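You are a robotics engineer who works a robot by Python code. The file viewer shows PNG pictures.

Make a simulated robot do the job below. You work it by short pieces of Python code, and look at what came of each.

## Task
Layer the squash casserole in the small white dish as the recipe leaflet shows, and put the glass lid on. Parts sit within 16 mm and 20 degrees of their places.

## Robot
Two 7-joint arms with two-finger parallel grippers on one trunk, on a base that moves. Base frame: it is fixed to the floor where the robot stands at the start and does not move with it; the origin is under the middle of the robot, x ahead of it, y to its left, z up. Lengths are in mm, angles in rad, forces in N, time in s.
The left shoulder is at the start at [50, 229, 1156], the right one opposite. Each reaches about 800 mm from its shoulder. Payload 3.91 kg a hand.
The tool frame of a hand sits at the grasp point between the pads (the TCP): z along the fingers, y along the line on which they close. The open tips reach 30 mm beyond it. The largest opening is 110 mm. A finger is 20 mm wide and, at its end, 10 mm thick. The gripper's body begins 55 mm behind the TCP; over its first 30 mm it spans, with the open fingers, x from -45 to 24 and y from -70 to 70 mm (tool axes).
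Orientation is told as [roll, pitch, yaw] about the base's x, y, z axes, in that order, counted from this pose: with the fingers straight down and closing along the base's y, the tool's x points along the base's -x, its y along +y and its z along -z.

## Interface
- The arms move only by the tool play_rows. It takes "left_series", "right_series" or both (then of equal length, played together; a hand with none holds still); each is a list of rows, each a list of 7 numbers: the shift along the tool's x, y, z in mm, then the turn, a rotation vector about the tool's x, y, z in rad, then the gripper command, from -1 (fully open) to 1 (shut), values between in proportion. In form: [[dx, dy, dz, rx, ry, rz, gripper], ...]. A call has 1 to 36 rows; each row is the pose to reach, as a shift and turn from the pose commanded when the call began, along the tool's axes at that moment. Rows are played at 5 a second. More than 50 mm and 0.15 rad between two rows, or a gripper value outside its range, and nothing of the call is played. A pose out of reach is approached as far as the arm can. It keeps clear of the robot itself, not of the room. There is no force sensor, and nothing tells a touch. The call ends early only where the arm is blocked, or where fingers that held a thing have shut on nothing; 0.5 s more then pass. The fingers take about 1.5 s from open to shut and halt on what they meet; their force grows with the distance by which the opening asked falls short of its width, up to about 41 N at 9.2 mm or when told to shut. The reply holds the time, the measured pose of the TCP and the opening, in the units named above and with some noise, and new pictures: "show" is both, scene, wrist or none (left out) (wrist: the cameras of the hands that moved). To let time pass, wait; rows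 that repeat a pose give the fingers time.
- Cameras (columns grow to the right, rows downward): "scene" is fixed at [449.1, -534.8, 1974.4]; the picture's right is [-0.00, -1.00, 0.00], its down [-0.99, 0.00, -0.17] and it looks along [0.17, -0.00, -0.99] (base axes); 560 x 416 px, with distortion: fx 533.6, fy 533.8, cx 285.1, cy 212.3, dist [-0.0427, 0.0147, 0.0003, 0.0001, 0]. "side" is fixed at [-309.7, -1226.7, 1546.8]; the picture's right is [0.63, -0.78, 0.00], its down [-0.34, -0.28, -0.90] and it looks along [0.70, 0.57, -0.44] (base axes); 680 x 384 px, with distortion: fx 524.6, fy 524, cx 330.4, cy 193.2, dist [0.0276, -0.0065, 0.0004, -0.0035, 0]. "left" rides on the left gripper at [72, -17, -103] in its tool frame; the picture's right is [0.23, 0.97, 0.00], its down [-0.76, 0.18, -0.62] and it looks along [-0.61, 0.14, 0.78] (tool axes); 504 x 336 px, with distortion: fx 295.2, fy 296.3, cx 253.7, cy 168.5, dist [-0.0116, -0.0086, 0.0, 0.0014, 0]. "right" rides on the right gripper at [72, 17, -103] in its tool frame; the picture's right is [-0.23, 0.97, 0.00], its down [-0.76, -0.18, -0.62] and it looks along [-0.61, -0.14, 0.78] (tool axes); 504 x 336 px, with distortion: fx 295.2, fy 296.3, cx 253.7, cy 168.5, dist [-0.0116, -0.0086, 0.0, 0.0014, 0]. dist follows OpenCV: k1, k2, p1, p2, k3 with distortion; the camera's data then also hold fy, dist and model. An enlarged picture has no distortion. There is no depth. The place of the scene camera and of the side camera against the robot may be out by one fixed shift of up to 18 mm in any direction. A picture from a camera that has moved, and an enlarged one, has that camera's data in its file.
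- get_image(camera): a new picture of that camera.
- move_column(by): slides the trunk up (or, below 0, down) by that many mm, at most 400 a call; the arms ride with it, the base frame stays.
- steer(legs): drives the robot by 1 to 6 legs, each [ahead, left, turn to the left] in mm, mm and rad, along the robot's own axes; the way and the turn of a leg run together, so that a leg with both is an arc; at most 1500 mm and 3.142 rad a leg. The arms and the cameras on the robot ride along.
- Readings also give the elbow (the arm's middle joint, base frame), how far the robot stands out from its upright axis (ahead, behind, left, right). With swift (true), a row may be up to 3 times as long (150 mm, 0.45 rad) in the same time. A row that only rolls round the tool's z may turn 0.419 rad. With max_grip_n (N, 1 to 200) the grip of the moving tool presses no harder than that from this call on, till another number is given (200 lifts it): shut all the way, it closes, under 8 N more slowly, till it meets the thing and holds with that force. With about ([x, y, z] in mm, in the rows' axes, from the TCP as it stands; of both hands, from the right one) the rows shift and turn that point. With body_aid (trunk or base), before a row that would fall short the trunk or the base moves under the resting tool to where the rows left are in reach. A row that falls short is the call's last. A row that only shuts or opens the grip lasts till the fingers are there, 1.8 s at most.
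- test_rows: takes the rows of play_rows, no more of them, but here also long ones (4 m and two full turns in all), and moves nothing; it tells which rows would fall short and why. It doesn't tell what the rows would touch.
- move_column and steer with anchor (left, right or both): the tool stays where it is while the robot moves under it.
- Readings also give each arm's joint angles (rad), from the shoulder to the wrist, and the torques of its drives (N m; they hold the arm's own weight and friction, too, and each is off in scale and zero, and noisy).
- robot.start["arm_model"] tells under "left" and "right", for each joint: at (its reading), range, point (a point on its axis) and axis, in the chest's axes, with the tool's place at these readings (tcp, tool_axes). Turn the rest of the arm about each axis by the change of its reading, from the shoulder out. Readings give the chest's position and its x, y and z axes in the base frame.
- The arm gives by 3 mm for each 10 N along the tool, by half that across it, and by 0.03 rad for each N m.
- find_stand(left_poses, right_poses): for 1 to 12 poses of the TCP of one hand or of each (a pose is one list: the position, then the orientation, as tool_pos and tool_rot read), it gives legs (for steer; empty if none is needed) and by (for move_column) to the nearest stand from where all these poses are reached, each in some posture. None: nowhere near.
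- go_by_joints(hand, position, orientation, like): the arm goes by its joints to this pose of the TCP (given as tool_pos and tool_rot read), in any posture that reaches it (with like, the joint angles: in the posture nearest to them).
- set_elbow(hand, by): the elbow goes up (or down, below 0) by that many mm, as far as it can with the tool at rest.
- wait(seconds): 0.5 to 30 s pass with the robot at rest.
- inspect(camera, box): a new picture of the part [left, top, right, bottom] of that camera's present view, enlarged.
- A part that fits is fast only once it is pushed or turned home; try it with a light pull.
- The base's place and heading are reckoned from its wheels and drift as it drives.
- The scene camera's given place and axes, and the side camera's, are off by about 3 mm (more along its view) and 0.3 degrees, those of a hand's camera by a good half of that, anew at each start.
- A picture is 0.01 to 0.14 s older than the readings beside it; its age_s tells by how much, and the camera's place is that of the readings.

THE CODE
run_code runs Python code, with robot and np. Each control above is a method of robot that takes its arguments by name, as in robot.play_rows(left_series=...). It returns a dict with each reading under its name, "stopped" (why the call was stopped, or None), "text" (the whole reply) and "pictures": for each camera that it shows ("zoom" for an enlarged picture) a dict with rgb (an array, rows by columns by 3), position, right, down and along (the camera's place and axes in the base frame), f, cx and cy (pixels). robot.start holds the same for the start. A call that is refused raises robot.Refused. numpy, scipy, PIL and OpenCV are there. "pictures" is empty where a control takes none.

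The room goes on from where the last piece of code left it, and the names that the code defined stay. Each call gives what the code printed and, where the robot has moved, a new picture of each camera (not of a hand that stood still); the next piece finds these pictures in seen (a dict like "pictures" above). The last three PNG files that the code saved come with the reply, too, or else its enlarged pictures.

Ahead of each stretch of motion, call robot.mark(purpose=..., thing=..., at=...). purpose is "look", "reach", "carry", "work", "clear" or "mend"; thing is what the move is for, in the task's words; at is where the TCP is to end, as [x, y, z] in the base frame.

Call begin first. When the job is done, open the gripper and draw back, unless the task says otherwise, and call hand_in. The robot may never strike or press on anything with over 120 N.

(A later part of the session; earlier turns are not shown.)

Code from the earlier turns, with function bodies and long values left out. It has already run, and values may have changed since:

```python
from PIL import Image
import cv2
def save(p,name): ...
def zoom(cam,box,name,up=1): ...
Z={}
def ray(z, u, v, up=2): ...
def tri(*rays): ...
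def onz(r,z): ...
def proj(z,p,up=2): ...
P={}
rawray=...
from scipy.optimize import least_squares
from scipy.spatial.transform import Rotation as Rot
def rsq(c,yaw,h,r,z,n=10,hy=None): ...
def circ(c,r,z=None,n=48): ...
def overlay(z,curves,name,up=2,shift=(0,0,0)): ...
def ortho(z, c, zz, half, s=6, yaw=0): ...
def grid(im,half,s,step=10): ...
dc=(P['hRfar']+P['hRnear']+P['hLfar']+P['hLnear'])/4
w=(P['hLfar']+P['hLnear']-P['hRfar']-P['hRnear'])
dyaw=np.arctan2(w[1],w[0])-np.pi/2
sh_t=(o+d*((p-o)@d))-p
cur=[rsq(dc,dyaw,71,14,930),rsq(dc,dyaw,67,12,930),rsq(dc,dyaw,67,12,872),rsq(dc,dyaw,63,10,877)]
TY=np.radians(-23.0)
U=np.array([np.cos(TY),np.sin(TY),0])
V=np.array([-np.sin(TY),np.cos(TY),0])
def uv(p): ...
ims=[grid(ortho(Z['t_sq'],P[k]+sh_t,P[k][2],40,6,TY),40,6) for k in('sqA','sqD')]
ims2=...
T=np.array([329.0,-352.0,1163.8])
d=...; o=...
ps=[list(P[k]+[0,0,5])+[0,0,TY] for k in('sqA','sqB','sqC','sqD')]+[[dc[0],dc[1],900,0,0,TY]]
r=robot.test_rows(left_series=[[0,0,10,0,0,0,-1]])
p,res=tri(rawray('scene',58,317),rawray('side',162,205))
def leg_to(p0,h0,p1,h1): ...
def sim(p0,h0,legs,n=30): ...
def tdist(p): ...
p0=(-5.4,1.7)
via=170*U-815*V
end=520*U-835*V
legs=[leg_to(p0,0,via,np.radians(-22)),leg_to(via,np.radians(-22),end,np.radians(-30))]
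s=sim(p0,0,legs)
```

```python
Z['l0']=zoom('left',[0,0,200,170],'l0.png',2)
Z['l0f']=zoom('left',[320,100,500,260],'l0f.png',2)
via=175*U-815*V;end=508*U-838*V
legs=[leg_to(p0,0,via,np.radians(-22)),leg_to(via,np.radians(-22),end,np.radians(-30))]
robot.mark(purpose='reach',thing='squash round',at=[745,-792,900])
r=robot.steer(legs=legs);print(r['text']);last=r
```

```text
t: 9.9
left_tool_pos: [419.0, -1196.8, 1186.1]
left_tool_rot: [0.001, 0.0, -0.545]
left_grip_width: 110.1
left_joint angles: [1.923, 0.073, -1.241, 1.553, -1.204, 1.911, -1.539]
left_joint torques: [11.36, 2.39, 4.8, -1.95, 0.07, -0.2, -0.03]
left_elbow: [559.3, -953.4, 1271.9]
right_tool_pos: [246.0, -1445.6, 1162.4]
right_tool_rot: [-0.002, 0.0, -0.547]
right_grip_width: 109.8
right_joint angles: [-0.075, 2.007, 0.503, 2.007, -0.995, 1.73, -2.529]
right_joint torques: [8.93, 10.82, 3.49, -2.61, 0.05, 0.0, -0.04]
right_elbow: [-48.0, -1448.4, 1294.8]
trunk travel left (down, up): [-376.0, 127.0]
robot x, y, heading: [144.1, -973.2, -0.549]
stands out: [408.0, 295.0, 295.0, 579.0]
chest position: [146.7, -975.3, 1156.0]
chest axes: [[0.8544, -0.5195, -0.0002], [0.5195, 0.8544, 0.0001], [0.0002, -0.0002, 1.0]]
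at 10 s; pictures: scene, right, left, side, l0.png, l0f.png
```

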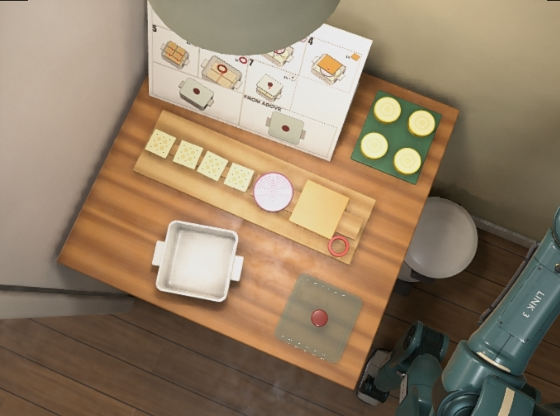

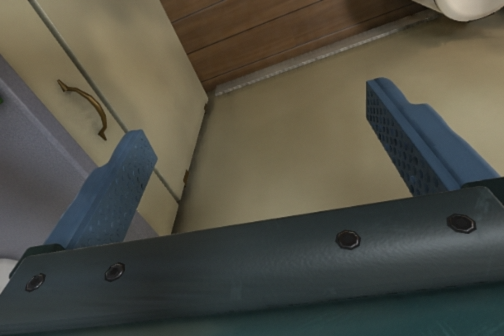

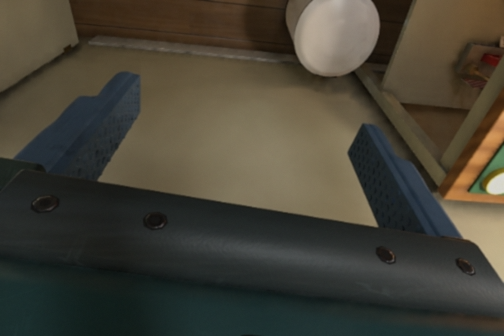

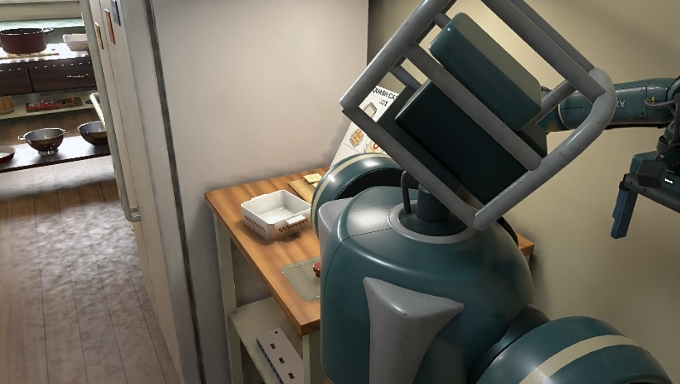

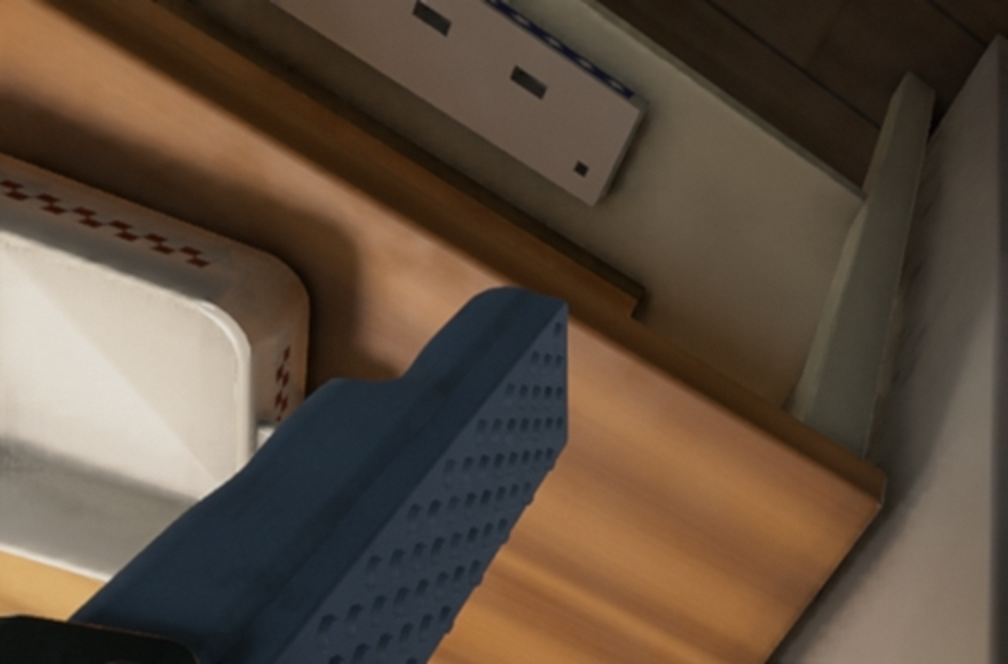

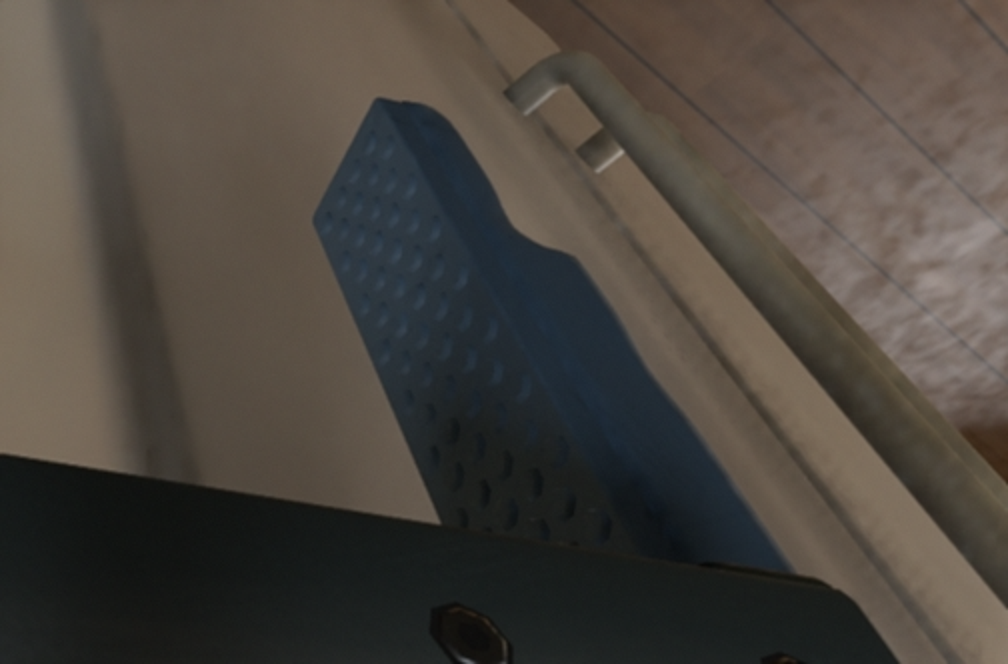

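```python
R0=np.diag([-1.,1,-1])
def RR(yaw,pitch=0,roll=0): return Rot.from_euler('xyz',[roll,pitch,yaw]).as_matrix()@R0
cmd=dict(p=np.array([419.4,-1197.3,1186.2]),yaw=-0.5463,w=110.)
LOG=[]
def g_of(w): return float(np.clip(1-w/55.,-1,1))
def path(wps,rad=45,vmax=44,acc=16,vend=3,v0=4):
    # wps: list of (pos,yaw,width); starts at cmd; rounded corners, eased speed
    K=280.
    pts=[np.r_[cmd['p'],cmd['yaw']*K,cmd['w']]]+[np.r_[np.array(p,float),y*K,w] for p,y,w in wps]
    den=[pts[0]]
    for i in range(1,len(pts)-1):
        a,b,c=pts[i-1:i+2];la=np.linalg.norm((a-b)[:4]);lc=np.linalg.norm((c-b)[:4])
        rr=rad[i-1] if hasattr(rad,'__len__') else rad
        s=b+(a-b)*min(rr/la,0.9 if i==1 else 0.5);e=b+(c-b)*min(rr/lc,0.9 if i==len(pts)-2 else 0.5)
        den+=[(1-t)**2*s+2*t*(1-t)*b+t*t*e for t in np.linspace(0,1,15)]
    den=np.array(den+[pts[-1]]);S=np.r_[0,np.cumsum(np.linalg.norm(np.diff(den[:,:4],axis=0),axis=1))];L=S[-1]
    ss=np.linspace(0,L,2001);sm=(ss[1:]+ss[:-1])/2
    v=np.minimum(vmax,np.minimum(np.sqrt(v0**2+2*acc*sm),np.sqrt(vend**2+2*acc*0.7*(L-sm))))
    t=np.r_[0,np.cumsum(np.diff(ss)/v)];n=max(1,int(np.ceil(t[-1])))
    sk=np.interp(np.arange(1,n+1)*t[-1]/n,t,ss)
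    q=np.stack([np.interp(sk,S,den[:,j]) for j in range(5)],1);q[:,3]/=K
    return q
def torows(q):
    Rc=RR(cmd['yaw'])
    return [[*map(float,Rc.T@(x[:3]-cmd['p'])),0.,0.,float(-(x[3]-cmd['yaw'])),g_of(x[4])] for x in np.array(q)]
def play(q,test=True,**kw):
    global last
    q=np.array(q);rows=torows(q)
    if test:
        t=robot.test_rows(left_series=rows)
        if 'every row is in reach' not in t['text']: raise RuntimeError(t['text'])
    r=robot.play_rows(left_series=rows,**kw);last=r
    cmd.update(p=q[-1,:3].copy(),yaw=q[-1,3],w=q[-1,4])
    e=np.array(r['left_tool_pos'])-cmd['p'];LOG.append((cmd['p'].copy(),cmd['yaw'],r['left_tool_pos'],r['left_tool_rot']))
    print(f"t={r['t']} n={len(rows)} cmd={cmd['p']} err={e} rot={r['left_tool_rot']} (yaw {cmd['yaw']:.3f}) w={r['left_grip_width']} elbow uv={uv(r['left_elbow'])} z={r['left_elbow'][2]} q={r['left_joint angles']} chest={r['chest position']}")
    if r['stopped']: raise RuntimeError(r['text'])
    return r
def go(wps,kw={},**k): return play(path(wps,**k),**kw)
def grip(w,**kw): return play([np.r_[cmd['p'],cmd['yaw'],w]],test=False,**kw)
Y1=dyaw-np.pi/4;Y2=dyaw+np.pi/4
robot.mark(purpose='reach',thing='squash round',at=[745,-792,903])
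go([([690,-860,1060],Y1+0.05,80),([745,-792,975],Y1,76)],rad=90)
```

```text
Traceback (most recent call last):
  File "code13", line 42, in <module>
    go([([690,-860,1060],Y1+0.05,80),([745,-792,975],Y1,76)],rad=90)
    ~~^^^^^^^^^^^^^^^^^^^^^^^^^^^^^^^^^^^^^^^^^^^^^^^^^^^^^^^^^^^^^^
  File "code13", line 38, in go
    def go(wps,kw={},**k): return play(path(wps,**k),**kw)
                                  ~~~~^^^^^^^^^^^^^^^^^^^^
  File "code13", line 31, in play
    if 'every row is in reach' not in t['text']: raise RuntimeError(t['text'])
                                                 ^^^^^^^^^^^^^^^^^^^^^^^^^^^^^
RuntimeError: left hand would fall short: row 14, 15, 16, 17 (row 14: joint 7 at its end (1 is at the shoulder); short by 37.0 mm and 0.017 rad; another posture of the arm reaches the last pose; with body_aid the robot looks for a place from which the rows are in reach)
at 10 s; pictures: scene, side
```

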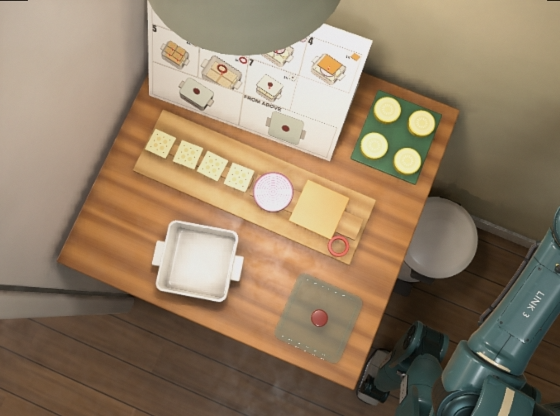

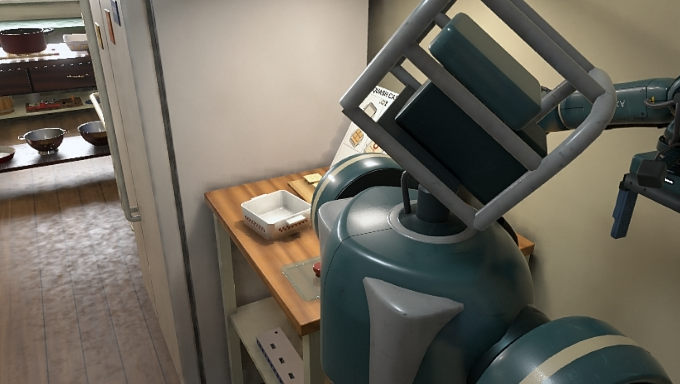

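```python
YP=np.radians(40)
robot.mark(purpose='reach',thing='squash round',at=[778,-724,903])
h=P['sqC']-22*V; h[2]=985
go([([690,-870,1075],YP-0.2,80),(h,YP,76)],rad=90)
```

```text
t=14.1 n=19 cmd=[ 767.8 -745.1  985. ] err=[ 1.5 -0.1 -0.4] rot=[0.002, -0.004, 0.699] (yaw 0.698) w=76.6 elbow uv=[ 705.8 -329.2] z=1160.3 q=[1.653, 1.435, -1.606, 1.552, -1.566, 1.618, -1.778] chest=[146.9, -975.4, 1156.3]
at 14 s; pictures: scene, left, side
```

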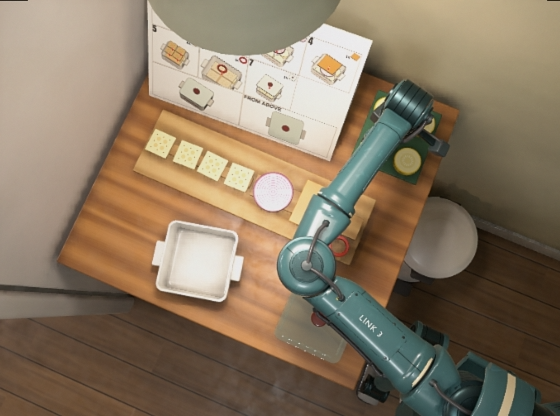

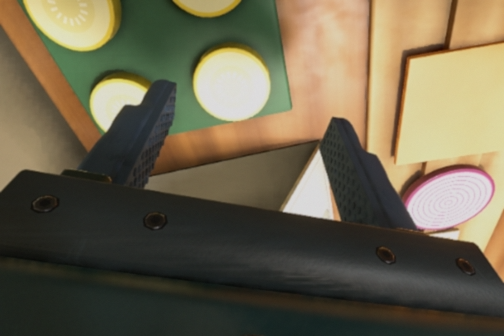

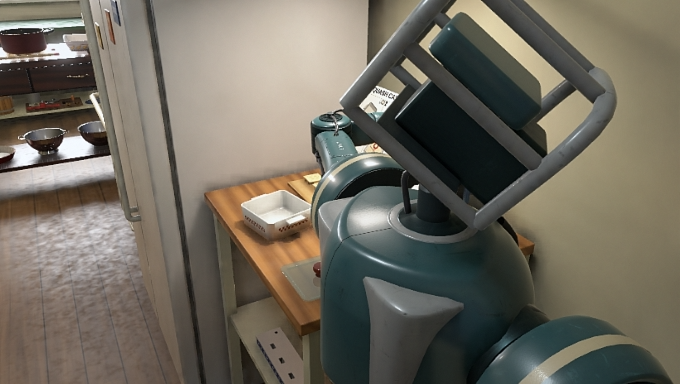

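```python
def toolpose(r):
    a=r['left_tool_rot'];return np.array(r['left_tool_pos']),RR(a[2],a[1],a[0])
def intool(z,r):
    p,R=toolpose(r);o=dict(z);o['position']=R.T@(z['position']-p)
    for k in('right','down','along'):o[k]=R.T@z[k]
    return o
a=intool(Z['l0'],robot.start);b=intool(Z['l0f'],robot.start)
print(a['position'],[a[k].round(4).tolist() for k in('right','down','along')])
for z,px in[(a,(567,304)),(a,(567,440)),(b,(378,97)),(b,(313,220))]: print(onz(ray(z,*px),30))
W={}
def wz(box,name,key):
    z=zoom('left',box,name,2);z=dict(z);z['r']=last;W[key]=z;return z
z=wz([60,0,300,160],'a.png','h1a');z2=wz([330,30,504,240],'b.png','h1b')
a=intool(z,last);print(a['position'],[a[k].round(4).tolist() for k in('right','down','along')])
```

```text
[  72.3  -17.  -103.7] [[0.2284, 0.9736, 0.0003], [-0.7628, 0.1792, -0.6212], [-0.6049, 0.1417, 0.7836]]
[ 10.4 -56.7  30. ]
[ -8.4 -56.8  30. ]
[11.  55.2 30. ]
[-8.3 55.2 30. ]
[  71.8  -17.1 -104.8] [[0.2276, 0.9738, 0.0], [-0.7609, 0.1777, -0.624], [-0.6077, 0.142, 0.7814]]
at 14 s; pictures: a.png, b.png
```

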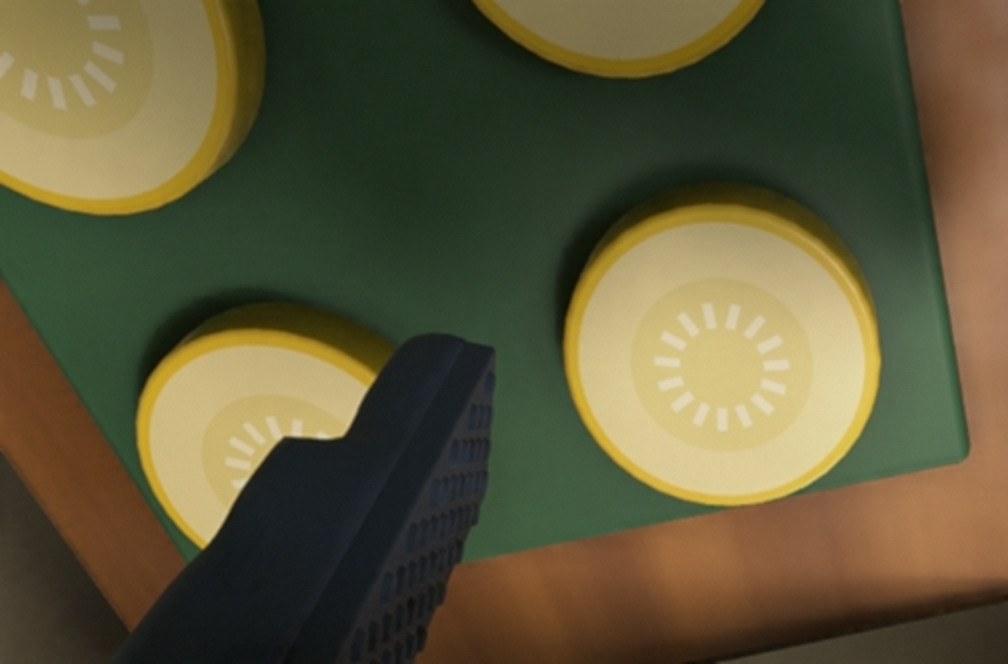

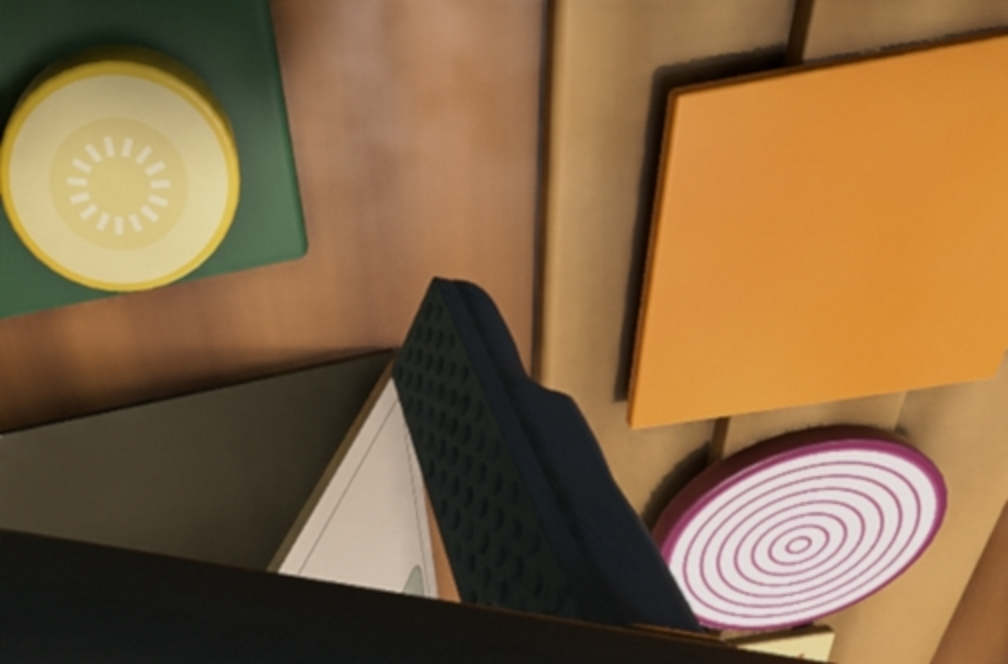

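```python
CAMP=np.array([71.5,-16.5,-102.5]);CAMR=np.array([[0.2298,0.9732,0.0],[-0.7613,0.1798,-0.6229],[-0.6062,0.1431,0.7823]])
def wcam(z,p=None,R=None):
    # the hand camera from a given tool pose and my own mount estimate
    if p is None: p,R=z['pose']
    o=dict(z);o['position']=p+R@CAMP
    for k,a in zip(('right','down','along'),CAMR):o[k]=R@a
    return o
C0=np.array([650,-550,900.])
def M(p,x): return Rot.from_euler('z',x[3]).apply(np.array(p)-C0)+C0+x[:3]
def fitmap(obs,x0=np.zeros(4)):
    def f(x):
        return np.concatenate([np.cross(M(p,x)-o,d) for p,(o,d) in obs])
    s=least_squares(f,x0);print('map',s.x[:3],round(np.degrees(s.x[3]),2),'res',np.linalg.norm(s.fun.reshape(-1,3),axis=1));return s.x
ob=[('sqC','h1a',(721,366)),('sqB','h1a',(57,34)),('ch1','h1b',(633,427)),('ch2','h1b',(675,94)),('ch4','h1b',(1000,378)),('onion','h1b',(800,545))]
X=fitmap([(P[k],ray(W[w],*px)) for k,w,px in ob]);print(M(P['sqC'],X))
for w in('h1a','h1b'):W[w]['pose']=(cmd['p'].copy(),RR(cmd['yaw']))
X=fitmap([(P[k],ray(wcam(W[w]),*px)) for k,w,px in ob]);print(M(P['sqC'],X),M(dc,X))
zc=M(P['sqC'],X)[2];print(onz(ray(wcam(W['h1a']),721,366),zc))
```

```text
map [ 18.4 -14.5 -12.2] -1.05 res [1.4 1.3 0.4 0.6 1.4 0.1]
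[ 791.6 -741.6  883.2]
map [ 16.  -14.6 -14.7] -0.93 res [1.2 1.1 0.5 0.3 1.4 0.2]
[ 789.5 -741.5  880.7] [ 551.6 -377.1  909.6]
[ 789.7 -742.7  880.7]
at 14 s; pictures: none, as the robot has not moved
```

```python
from scipy.ndimage import map_coordinates, gaussian_filter1d
def wz(box,name=None,key=None):
    r=robot.inspect(camera='left',box=[int(b) for b in box]);z=dict(r['pictures']['zoom']);z['r']=last;z['pose']=(cmd['p'].copy(),RR(cmd['yaw']))
    if name: Image.fromarray(cv2.resize(z['rgb'],None,fx=2,fy=2,interpolation=cv2.INTER_CUBIC)).save(name)
    if key: W[key]=z
    return z
def samp(z,pts,wts):
    im=z['rgb'].astype(float)@np.array(wts,float);u=proj(z,pts.reshape(-1,3),1)
    return map_coordinates(im,[u[:,1],u[:,0]],order=1,cval=np.nan).reshape(pts.shape[:-1])
def fitcirc(z,c,r,wts=(0,0,1),sign=-1,span=4,it=3):
    c=np.array(c,float)
    for k in range(it):
        a=np.linspace(0,2*np.pi,120,endpoint=False);rr=r+np.arange(-span,span,0.1)
        pts=np.stack([c[0]+np.outer(np.cos(a),rr),c[1]+np.outer(np.sin(a),rr),np.full((120,len(rr)),c[2])],-1)
        g=sign*gaussian_filter1d(samp(z,pts,wts),3,axis=1,order=1);ok=~np.isnan(g).any(1)
        g=g[ok];a=a[ok];e=rr[g.argmax(1)];ok=g.max(1)>0.4*np.median(g.max(1))
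        xy=np.c_[c[0]+e*np.cos(a),c[1]+e*np.sin(a)][ok]
        s=least_squares(lambda x:np.hypot(xy[:,0]-x[0],xy[:,1]-x[1])-x[2],[c[0],c[1],r],loss='cauchy',f_scale=0.25)
        c[:2]=s.x[:2];r=s.x[2];span=max(1.5,span/2)
    return c,round(r,2),int((abs(s.fun)<0.4).sum())
for k in 'ABCD': print(k,fitcirc(Z['t_sq'],P['sq'+k]+sh_t,25.7),P['sq'+k]+sh_t)
print(fitcirc(wcam(W['h1a']),[789.7,-742.7,881.5],25.7))
go([([789.7,-742.5,950],YP,74),([789.7,-742.5,925],YP,72)],rad=20)
z=wz([130,30,380,210],'a.png','h2');print(fitcirc(wcam(z),[789.7,-742.7,881.5],25.7),fitcirc(z,[789.7,-742.7,881.5],25.7))
```

```text
A (array([ 854.4, -753.9,  895. ]), np.float64(25.52), 120) [ 854.7 -754.3  895. ]
B (array([ 824.6, -825.8,  894.7]), np.float64(25.52), 120) [ 824.8 -826.4  894.7]
C (array([ 775. , -723. ,  895.1]), np.float64(25.52), 120) [ 775.2 -723.3  895.1]
D (array([ 741.8, -791.8,  894.6]), np.float64(25.53), 120) [ 741.8 -792.3  894.6]
(array([ 789.7, -742.5,  881.5]), np.float64(25.57), 120)
t=15.4 n=4 cmd=[ 789.7 -742.5  925. ] err=[ 0.9 -0.3 -0.2] rot=[0.003, -0.005, 0.697] (yaw 0.698) w=73.1 elbow uv=[ 726.5 -337.6] z=1158.4 q=[1.62, 1.368, -1.761, 1.428, -1.545, 1.431, -1.84] chest=[146.9, -975.3, 1156.0]
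(array([ 788.9, -741.9,  881.5]), np.float64(25.48), 120) (array([ 790.9, -741.8,  881.5]), np.float64(25.83), 120)
at 15 s; pictures: scene, left, side, a.png
```

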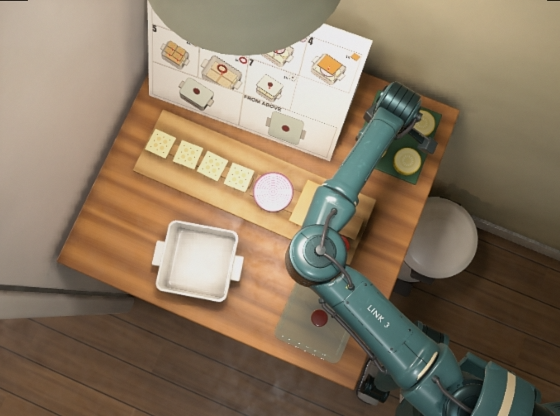

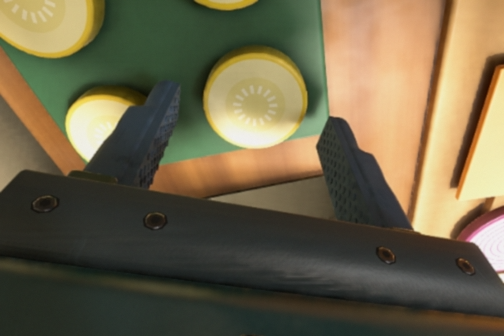

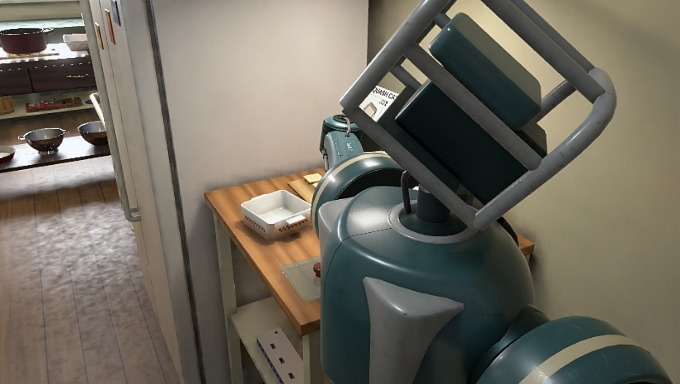

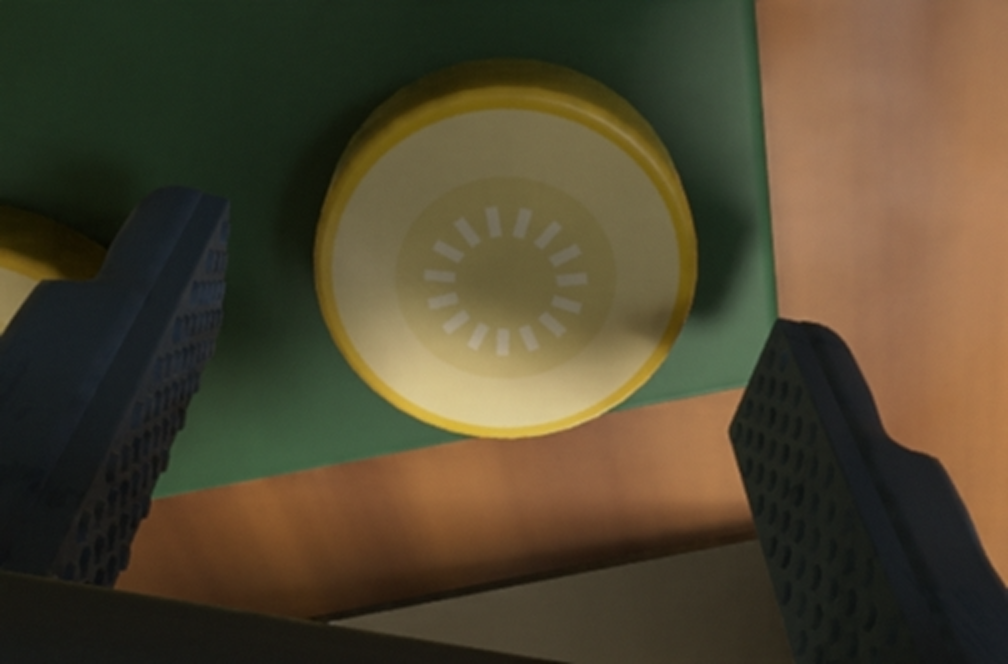

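```python
go([([789.2,-742.1,902.5],YP,68)])
grip(50,max_grip_n=20)
z=wz([130,30,380,210],'a.png','g1');print(fitcirc(wcam(z),[789.7,-742.7,881.5],25.7))
```

```text
t=16.6 n=3 cmd=[ 789.2 -742.1  902.5] err=[ 0.9 -1.7 -1. ] rot=[-0.001, -0.003, 0.698] (yaw 0.698) w=66.9 elbow uv=[ 725.  -332.8] z=1150.9 q=[1.571, 1.361, -1.775, 1.419, -1.541, 1.368, -1.841] chest=[146.9, -975.4, 1156.0]
t=17.7 n=1 cmd=[ 789.2 -742.1  902.5] err=[ 0.6 -0.2 -0.5] rot=[-0.002, -0.001, 0.699] (yaw 0.698) w=54.8 elbow uv=[ 725.  -332.8] z=1150.9 q=[1.571, 1.361, -1.773, 1.419, -1.541, 1.37, -1.841] chest=[146.9, -975.3, 1156.0]
(array([ 789.7, -742.2,  881.5]), np.float64(25.43), 113)
at 18 s; pictures: scene, left, side, a.png
```

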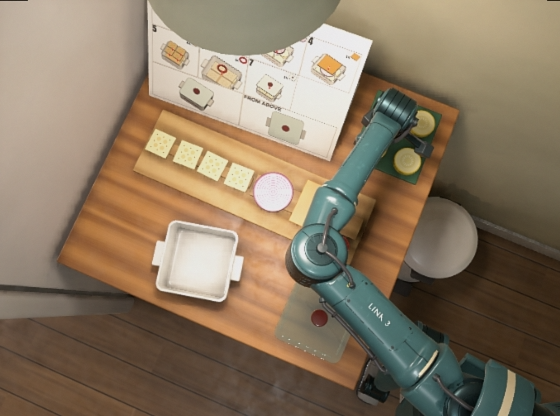

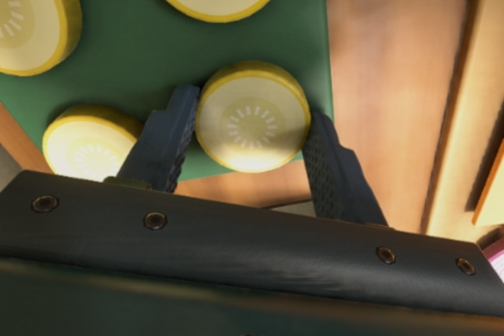

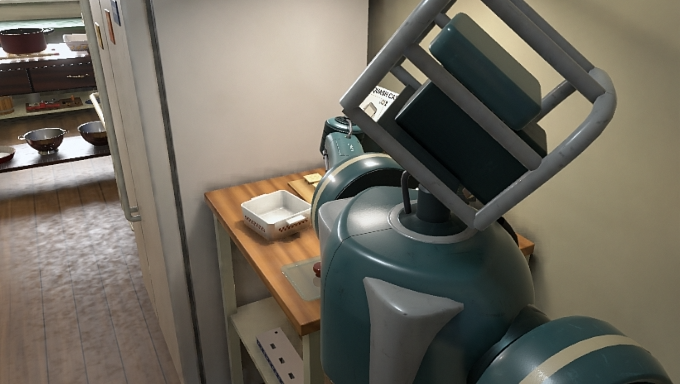

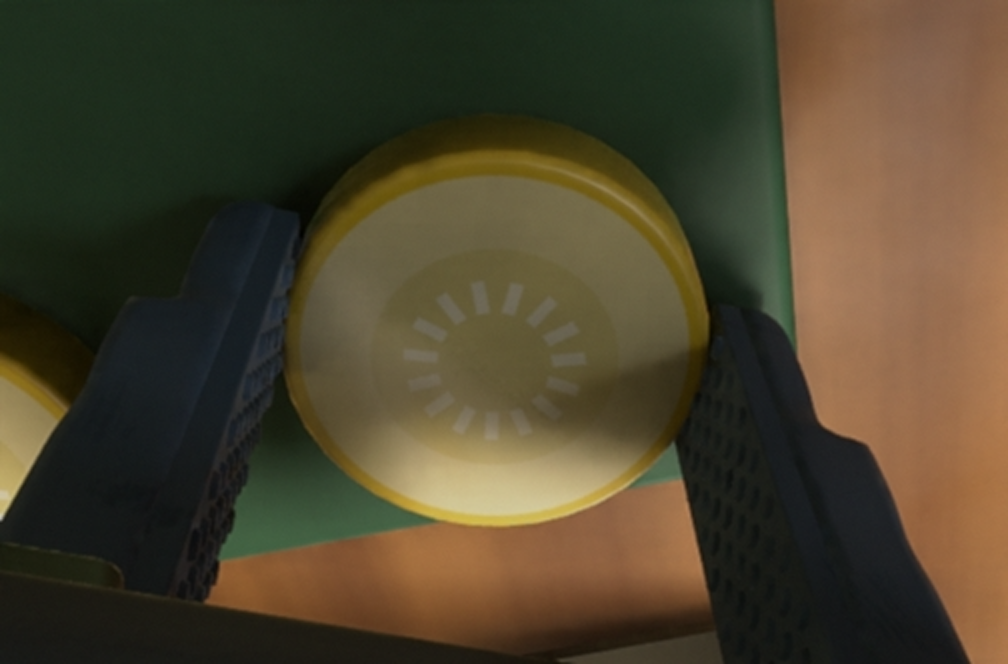

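```python
Dc=np.array([552.5,-377.1]);DY=dyaw-np.radians(1.0);RIM=916.5
def D(a,b,z): return np.array([Dc[0]+a*np.cos(DY)-b*np.sin(DY),Dc[1]+a*np.sin(DY)+b*np.cos(DY),z])
def up(z,du=0,dv=0): return np.r_[cmd['p'][:2],z]+du*U+dv*V
robot.mark(purpose='carry',thing='squash round',at=D(24,24,900).tolist())
go([(up(960),YP,50),(up(988,-80,-5),YP+0.2,50),(D(24,24,988),DY+0.75*np.pi,50),(D(24,24,965),DY+0.75*np.pi,50)],rad=[35,60,25])
z=wz([90,0,420,220],'a.png','d1')
overlay(wcam(z),[rsq(Dc,DY,70.5,15,RIM),rsq(Dc,DY,66.3,13,RIM)],'a.png')
zs=zoom('side',[225,160,335,245],'b.png',2)
```

```text
t=21.9 n=19 cmd=[ 580.9 -358.5  965. ] err=[ 2.3 -1.  -0.8] rot=[-0.002, -0.001, 2.151] (yaw 2.150) w=54.8 elbow uv=[ 486.2 -331.3] z=1127.2 q=[1.765, 2.166, -1.578, 1.218, -1.726, 1.676, -1.398] chest=[146.9, -975.3, 1156.3]
at 22 s; pictures: scene, left, side, a.png, b.png
```

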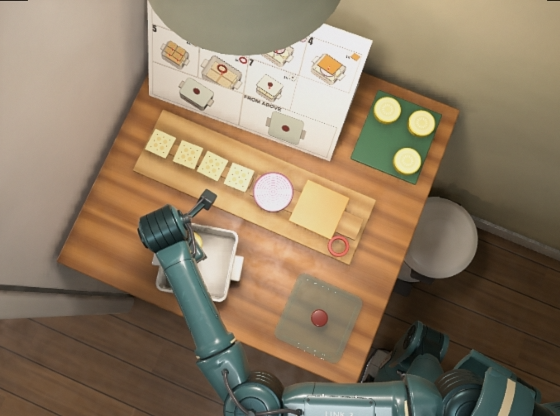

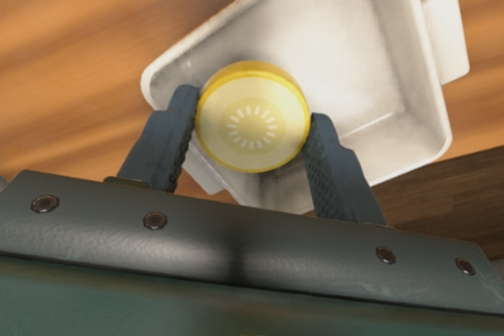

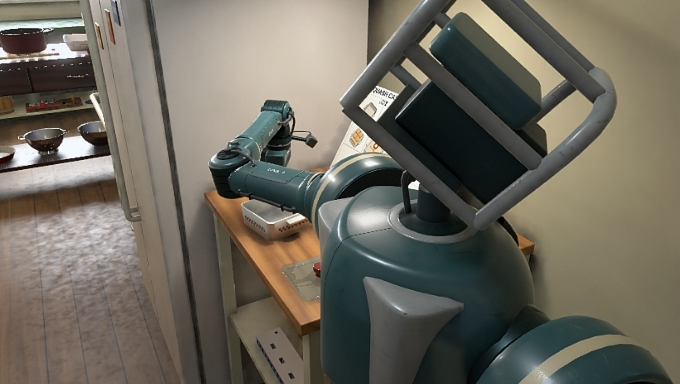

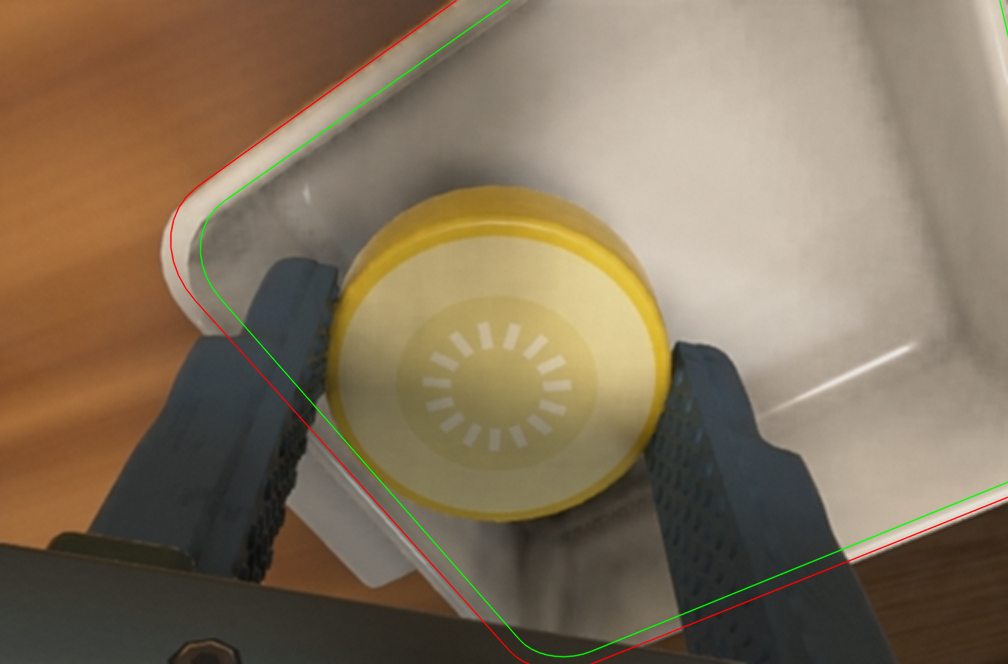

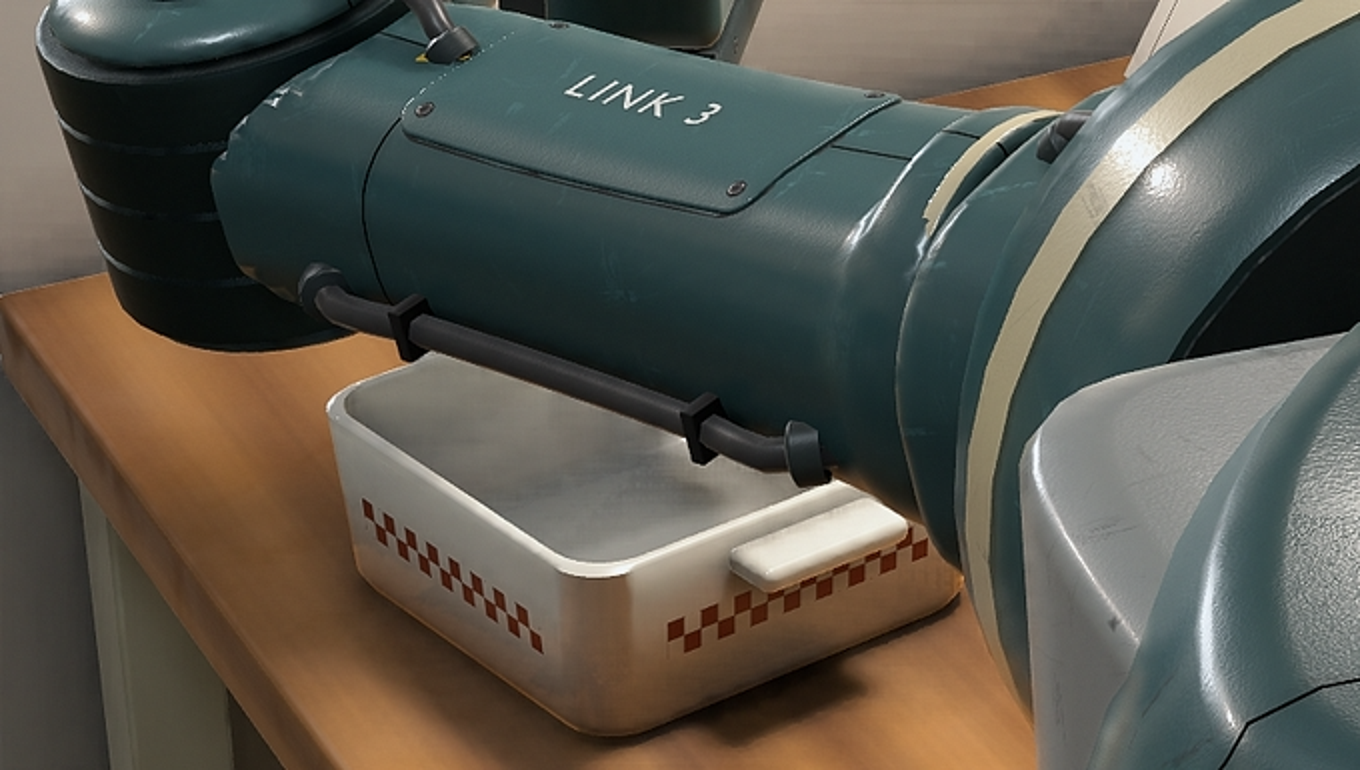

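```python
def sdf(xy,c,yaw,h,r):
    d=xy-np.array(c[:2]);q=np.abs(np.c_[d[:,0]*np.cos(yaw)+d[:,1]*np.sin(yaw),-d[:,0]*np.sin(yaw)+d[:,1]*np.cos(yaw)])-(h-r)
    return np.linalg.norm(np.maximum(q,0),axis=1)+np.minimum(q.max(1),0)-r
def outline(c,yaw,h,r,z,step=1.5):
    o=rsq(c,yaw,h,r,z,12);o=np.vstack([o,o[:1]]);S=np.r_[0,np.cumsum(np.linalg.norm(np.diff(o,axis=0),axis=1))];s=np.arange(0,S[-1],step)
    p=np.stack([np.interp(s,S,o[:,j]) for j in range(3)],1);t=np.roll(p,-1,0)-np.roll(p,1,0);n=np.c_[t[:,1],-t[:,0],0*s];return p,n/np.linalg.norm(n,axis=1)[:,None]
def fitrim(z,c,yaw,zr,h=70.5,free='z',name=None):
    x=np.array([c[0],c[1],yaw,zr,h],float);o=np.array(z['position'])
    for span in(6,3,2):
        p,n=outline(x,x[2],x[4],15,x[3]);t=np.arange(-span-2,span+2,0.1);pts=p[:,None]+n[:,None]*t[None,:,None]
        B=samp(z,pts,(0,0,1));Rr=samp(z,pts,(1,0,0));ok=~np.isnan(B).any(1);B=B[ok];Rr=Rr[ok];pts=pts[ok]
        g=-gaussian_filter1d(B,3,axis=1,order=1);j=g[:,20:-20].argmax(1)+20;i=np.arange(len(j))
        good=(B[i,j-15]>0.72*Rr[i,j-15])&(B[i,j-15]>80)&(B[i,j-15]<1.08*Rr[i,j-15])&(B[i,j+15]<0.62*Rr[i,j+15])
        E=pts[i,j][good]
        def un(y):
            v=x.copy();v[:3]=y[:3]
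            if free=='z':v[3]=y[3]
            if free=='h':v[4]=y[3]
            return v
        def f(y):
            v=un(y);e=o+(E-o)*((v[3]-o[2])/(E[:,2]-o[2]))[:,None];return sdf(e[:,:2],v,v[2],v[4],15)
        s=least_squares(f,np.r_[x[:3],x[4] if free=='h' else x[3]],loss='cauchy',f_scale=0.3,x_scale=[1,1,0.01,1]);x=un(s.x)
    if name:
        im=overlay(z,[rsq(x,x[2],x[4],15,x[3])],name)
        for u in proj(z,E[abs(s.fun)<0.6]):cv2.circle(im,tuple(int(a) for a in u),2,(0,255,0),-1)
        Image.fromarray(im).save(name)
    print('rim',x[:2],round(np.degrees(x[2]),2),x[3:].round(2).tolist(),'n',(abs(s.fun)<0.6).sum(),len(E));return x
RT=fitrim(Z['t_dish'],dc+sh_t,dyaw,930,free='h')
z=wz([110,0,490,250],None,'d1')
x=fitrim(wcam(z),Dc,DY,RIM,h=RT[4],name='a.png');x=fitrim(wcam(z),Dc,DY,RIM,h=RT[4],free=None)
def held(z,dz=-21):
    c,r,n=fitcirc(wcam(z),cmd['p']+[0,0,dz],25.5);print('held (tool axes)',RR(cmd['yaw']).T@(c-cmd['p']),r,n);return c-cmd['p']
held(z)
```

```text
rim [ 531.6 -362.8] -10.79 [930.0, 70.6] n 291 294
rim [ 552.7 -373.6] -12.31 [916.61, 70.6] n 124 138
rim [ 552.6 -373.6] -12.32 [916.5, 70.6] n 121 138
held (tool axes) [-0.3 -0.4 21. ] 25.43 120
at 22 s; pictures: a.png
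```

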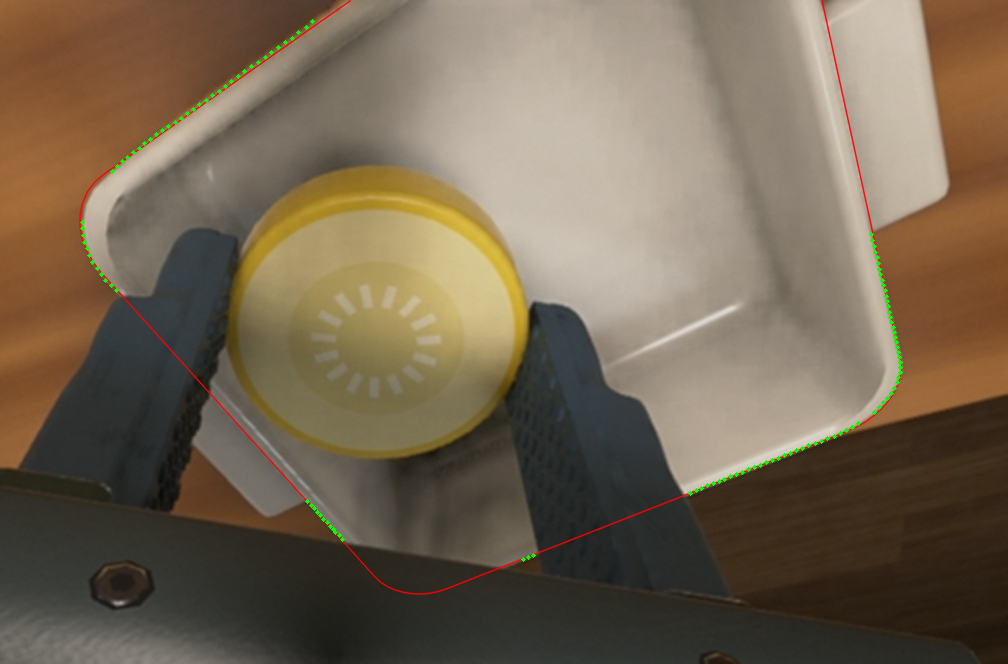

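```python
def tcam(z): return wcam(z,np.zeros(3),np.eye(3))
for zz,px in[(Z['l0f'],(575,255)),(Z['l0f'],(440,115)),(Z['l0'],(330,380)),(Z['l0'],(478,295))]:
    o,d=ray(tcam(zz),*px);print(o+d*(8.5-o[0])/d[0])
Dc=np.array([552.7,-373.6]);DY=np.radians(-12.3)
go([(D(24,24,950),DY+0.75*np.pi,50),(D(24,24,900.5),DY+0.75*np.pi,50)],rad=10,vmax=18,acc=8)
z=wz([60,0,504,290],None,'d2');x=fitrim(wcam(z),Dc,DY,RIM,h=RT[4],name='a.png');held(z);print(last['left_joint torques'])
```

```text
[ 8.5 72.4  5.4]
[ 8.5 66.  33.3]
[  8.5 -71.2   3.7]
[  8.5 -66.1  30. ]
t=23.5 n=6 cmd=[ 581.3 -355.3  900.5] err=[ 1.6 -0.5  1. ] rot=[-0.002, 0.0, 2.144] (yaw 2.142) w=54.8 elbow uv=[ 486.3 -334.6] z=1105.5 q=[1.845, 2.169, -1.787, 1.175, -1.717, 1.522, -1.426] chest=[147.5, -975.3, 1154.8]
rim [ 555.6 -382.1] -8.56 [919.4, 70.6] n 43 48
held (tool axes) [-0.2 -0.5 21. ] 25.4 120
[-3.61, -3.19, 4.91, 0.97, 0.12, -0.15, 0.04]
at 23 s; pictures: scene, left, side, a.png
```

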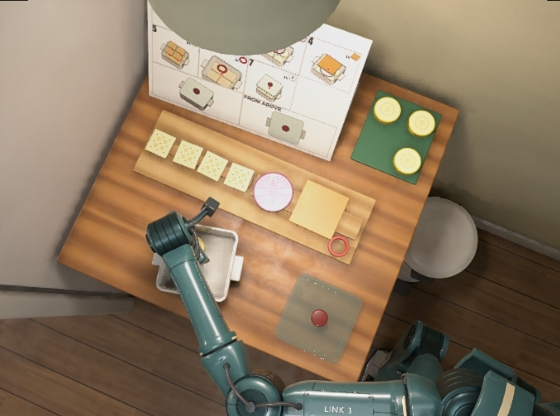

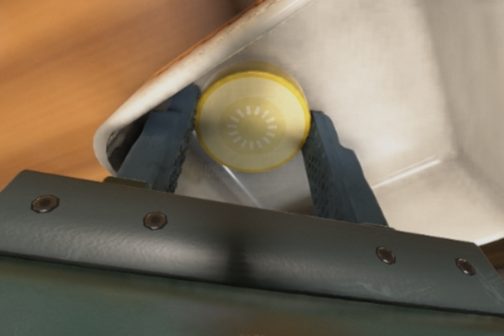

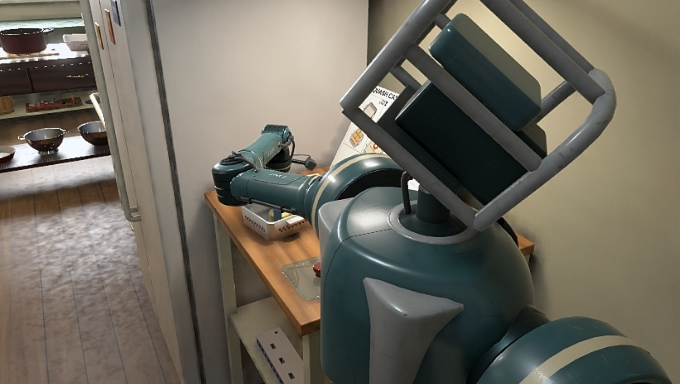

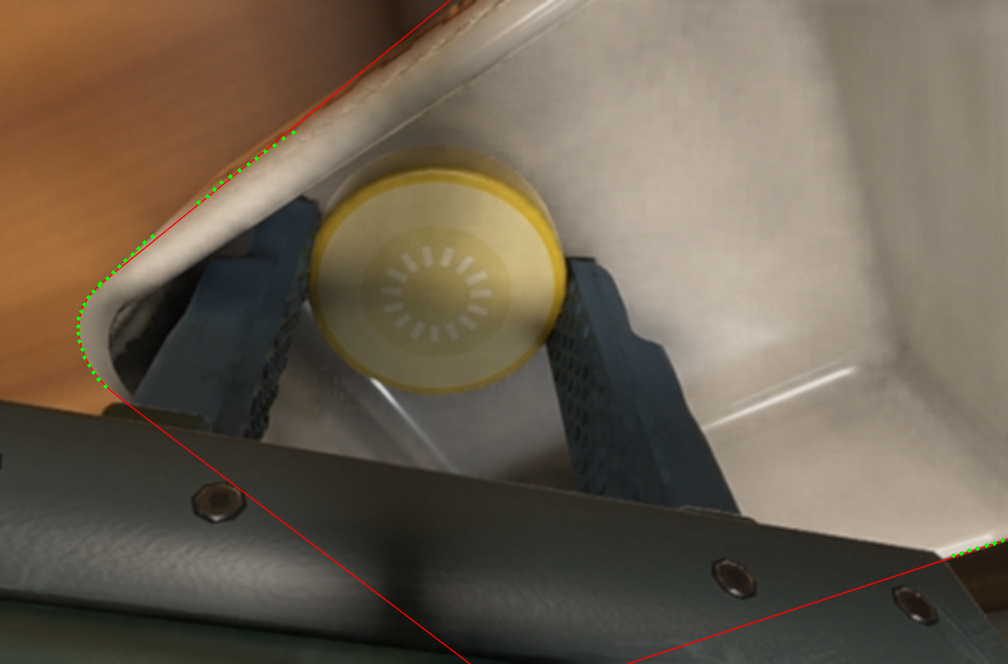

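```python
z=wz([160,40,360,190],'a.png')
zt=zoom('scene',[140,210,255,310],'b.png',2);fitrim(zt,RT,RT[2],930,h=70.6,free=None,name='b.png')
zs=zoom('side',[230,180,325,245],'c.png',2)
```

```text
rim [ 531.6 -362.8] -10.81 [930.0, 70.6] n 176 179
at 23 s; pictures: a.png, b.png, c.png
```

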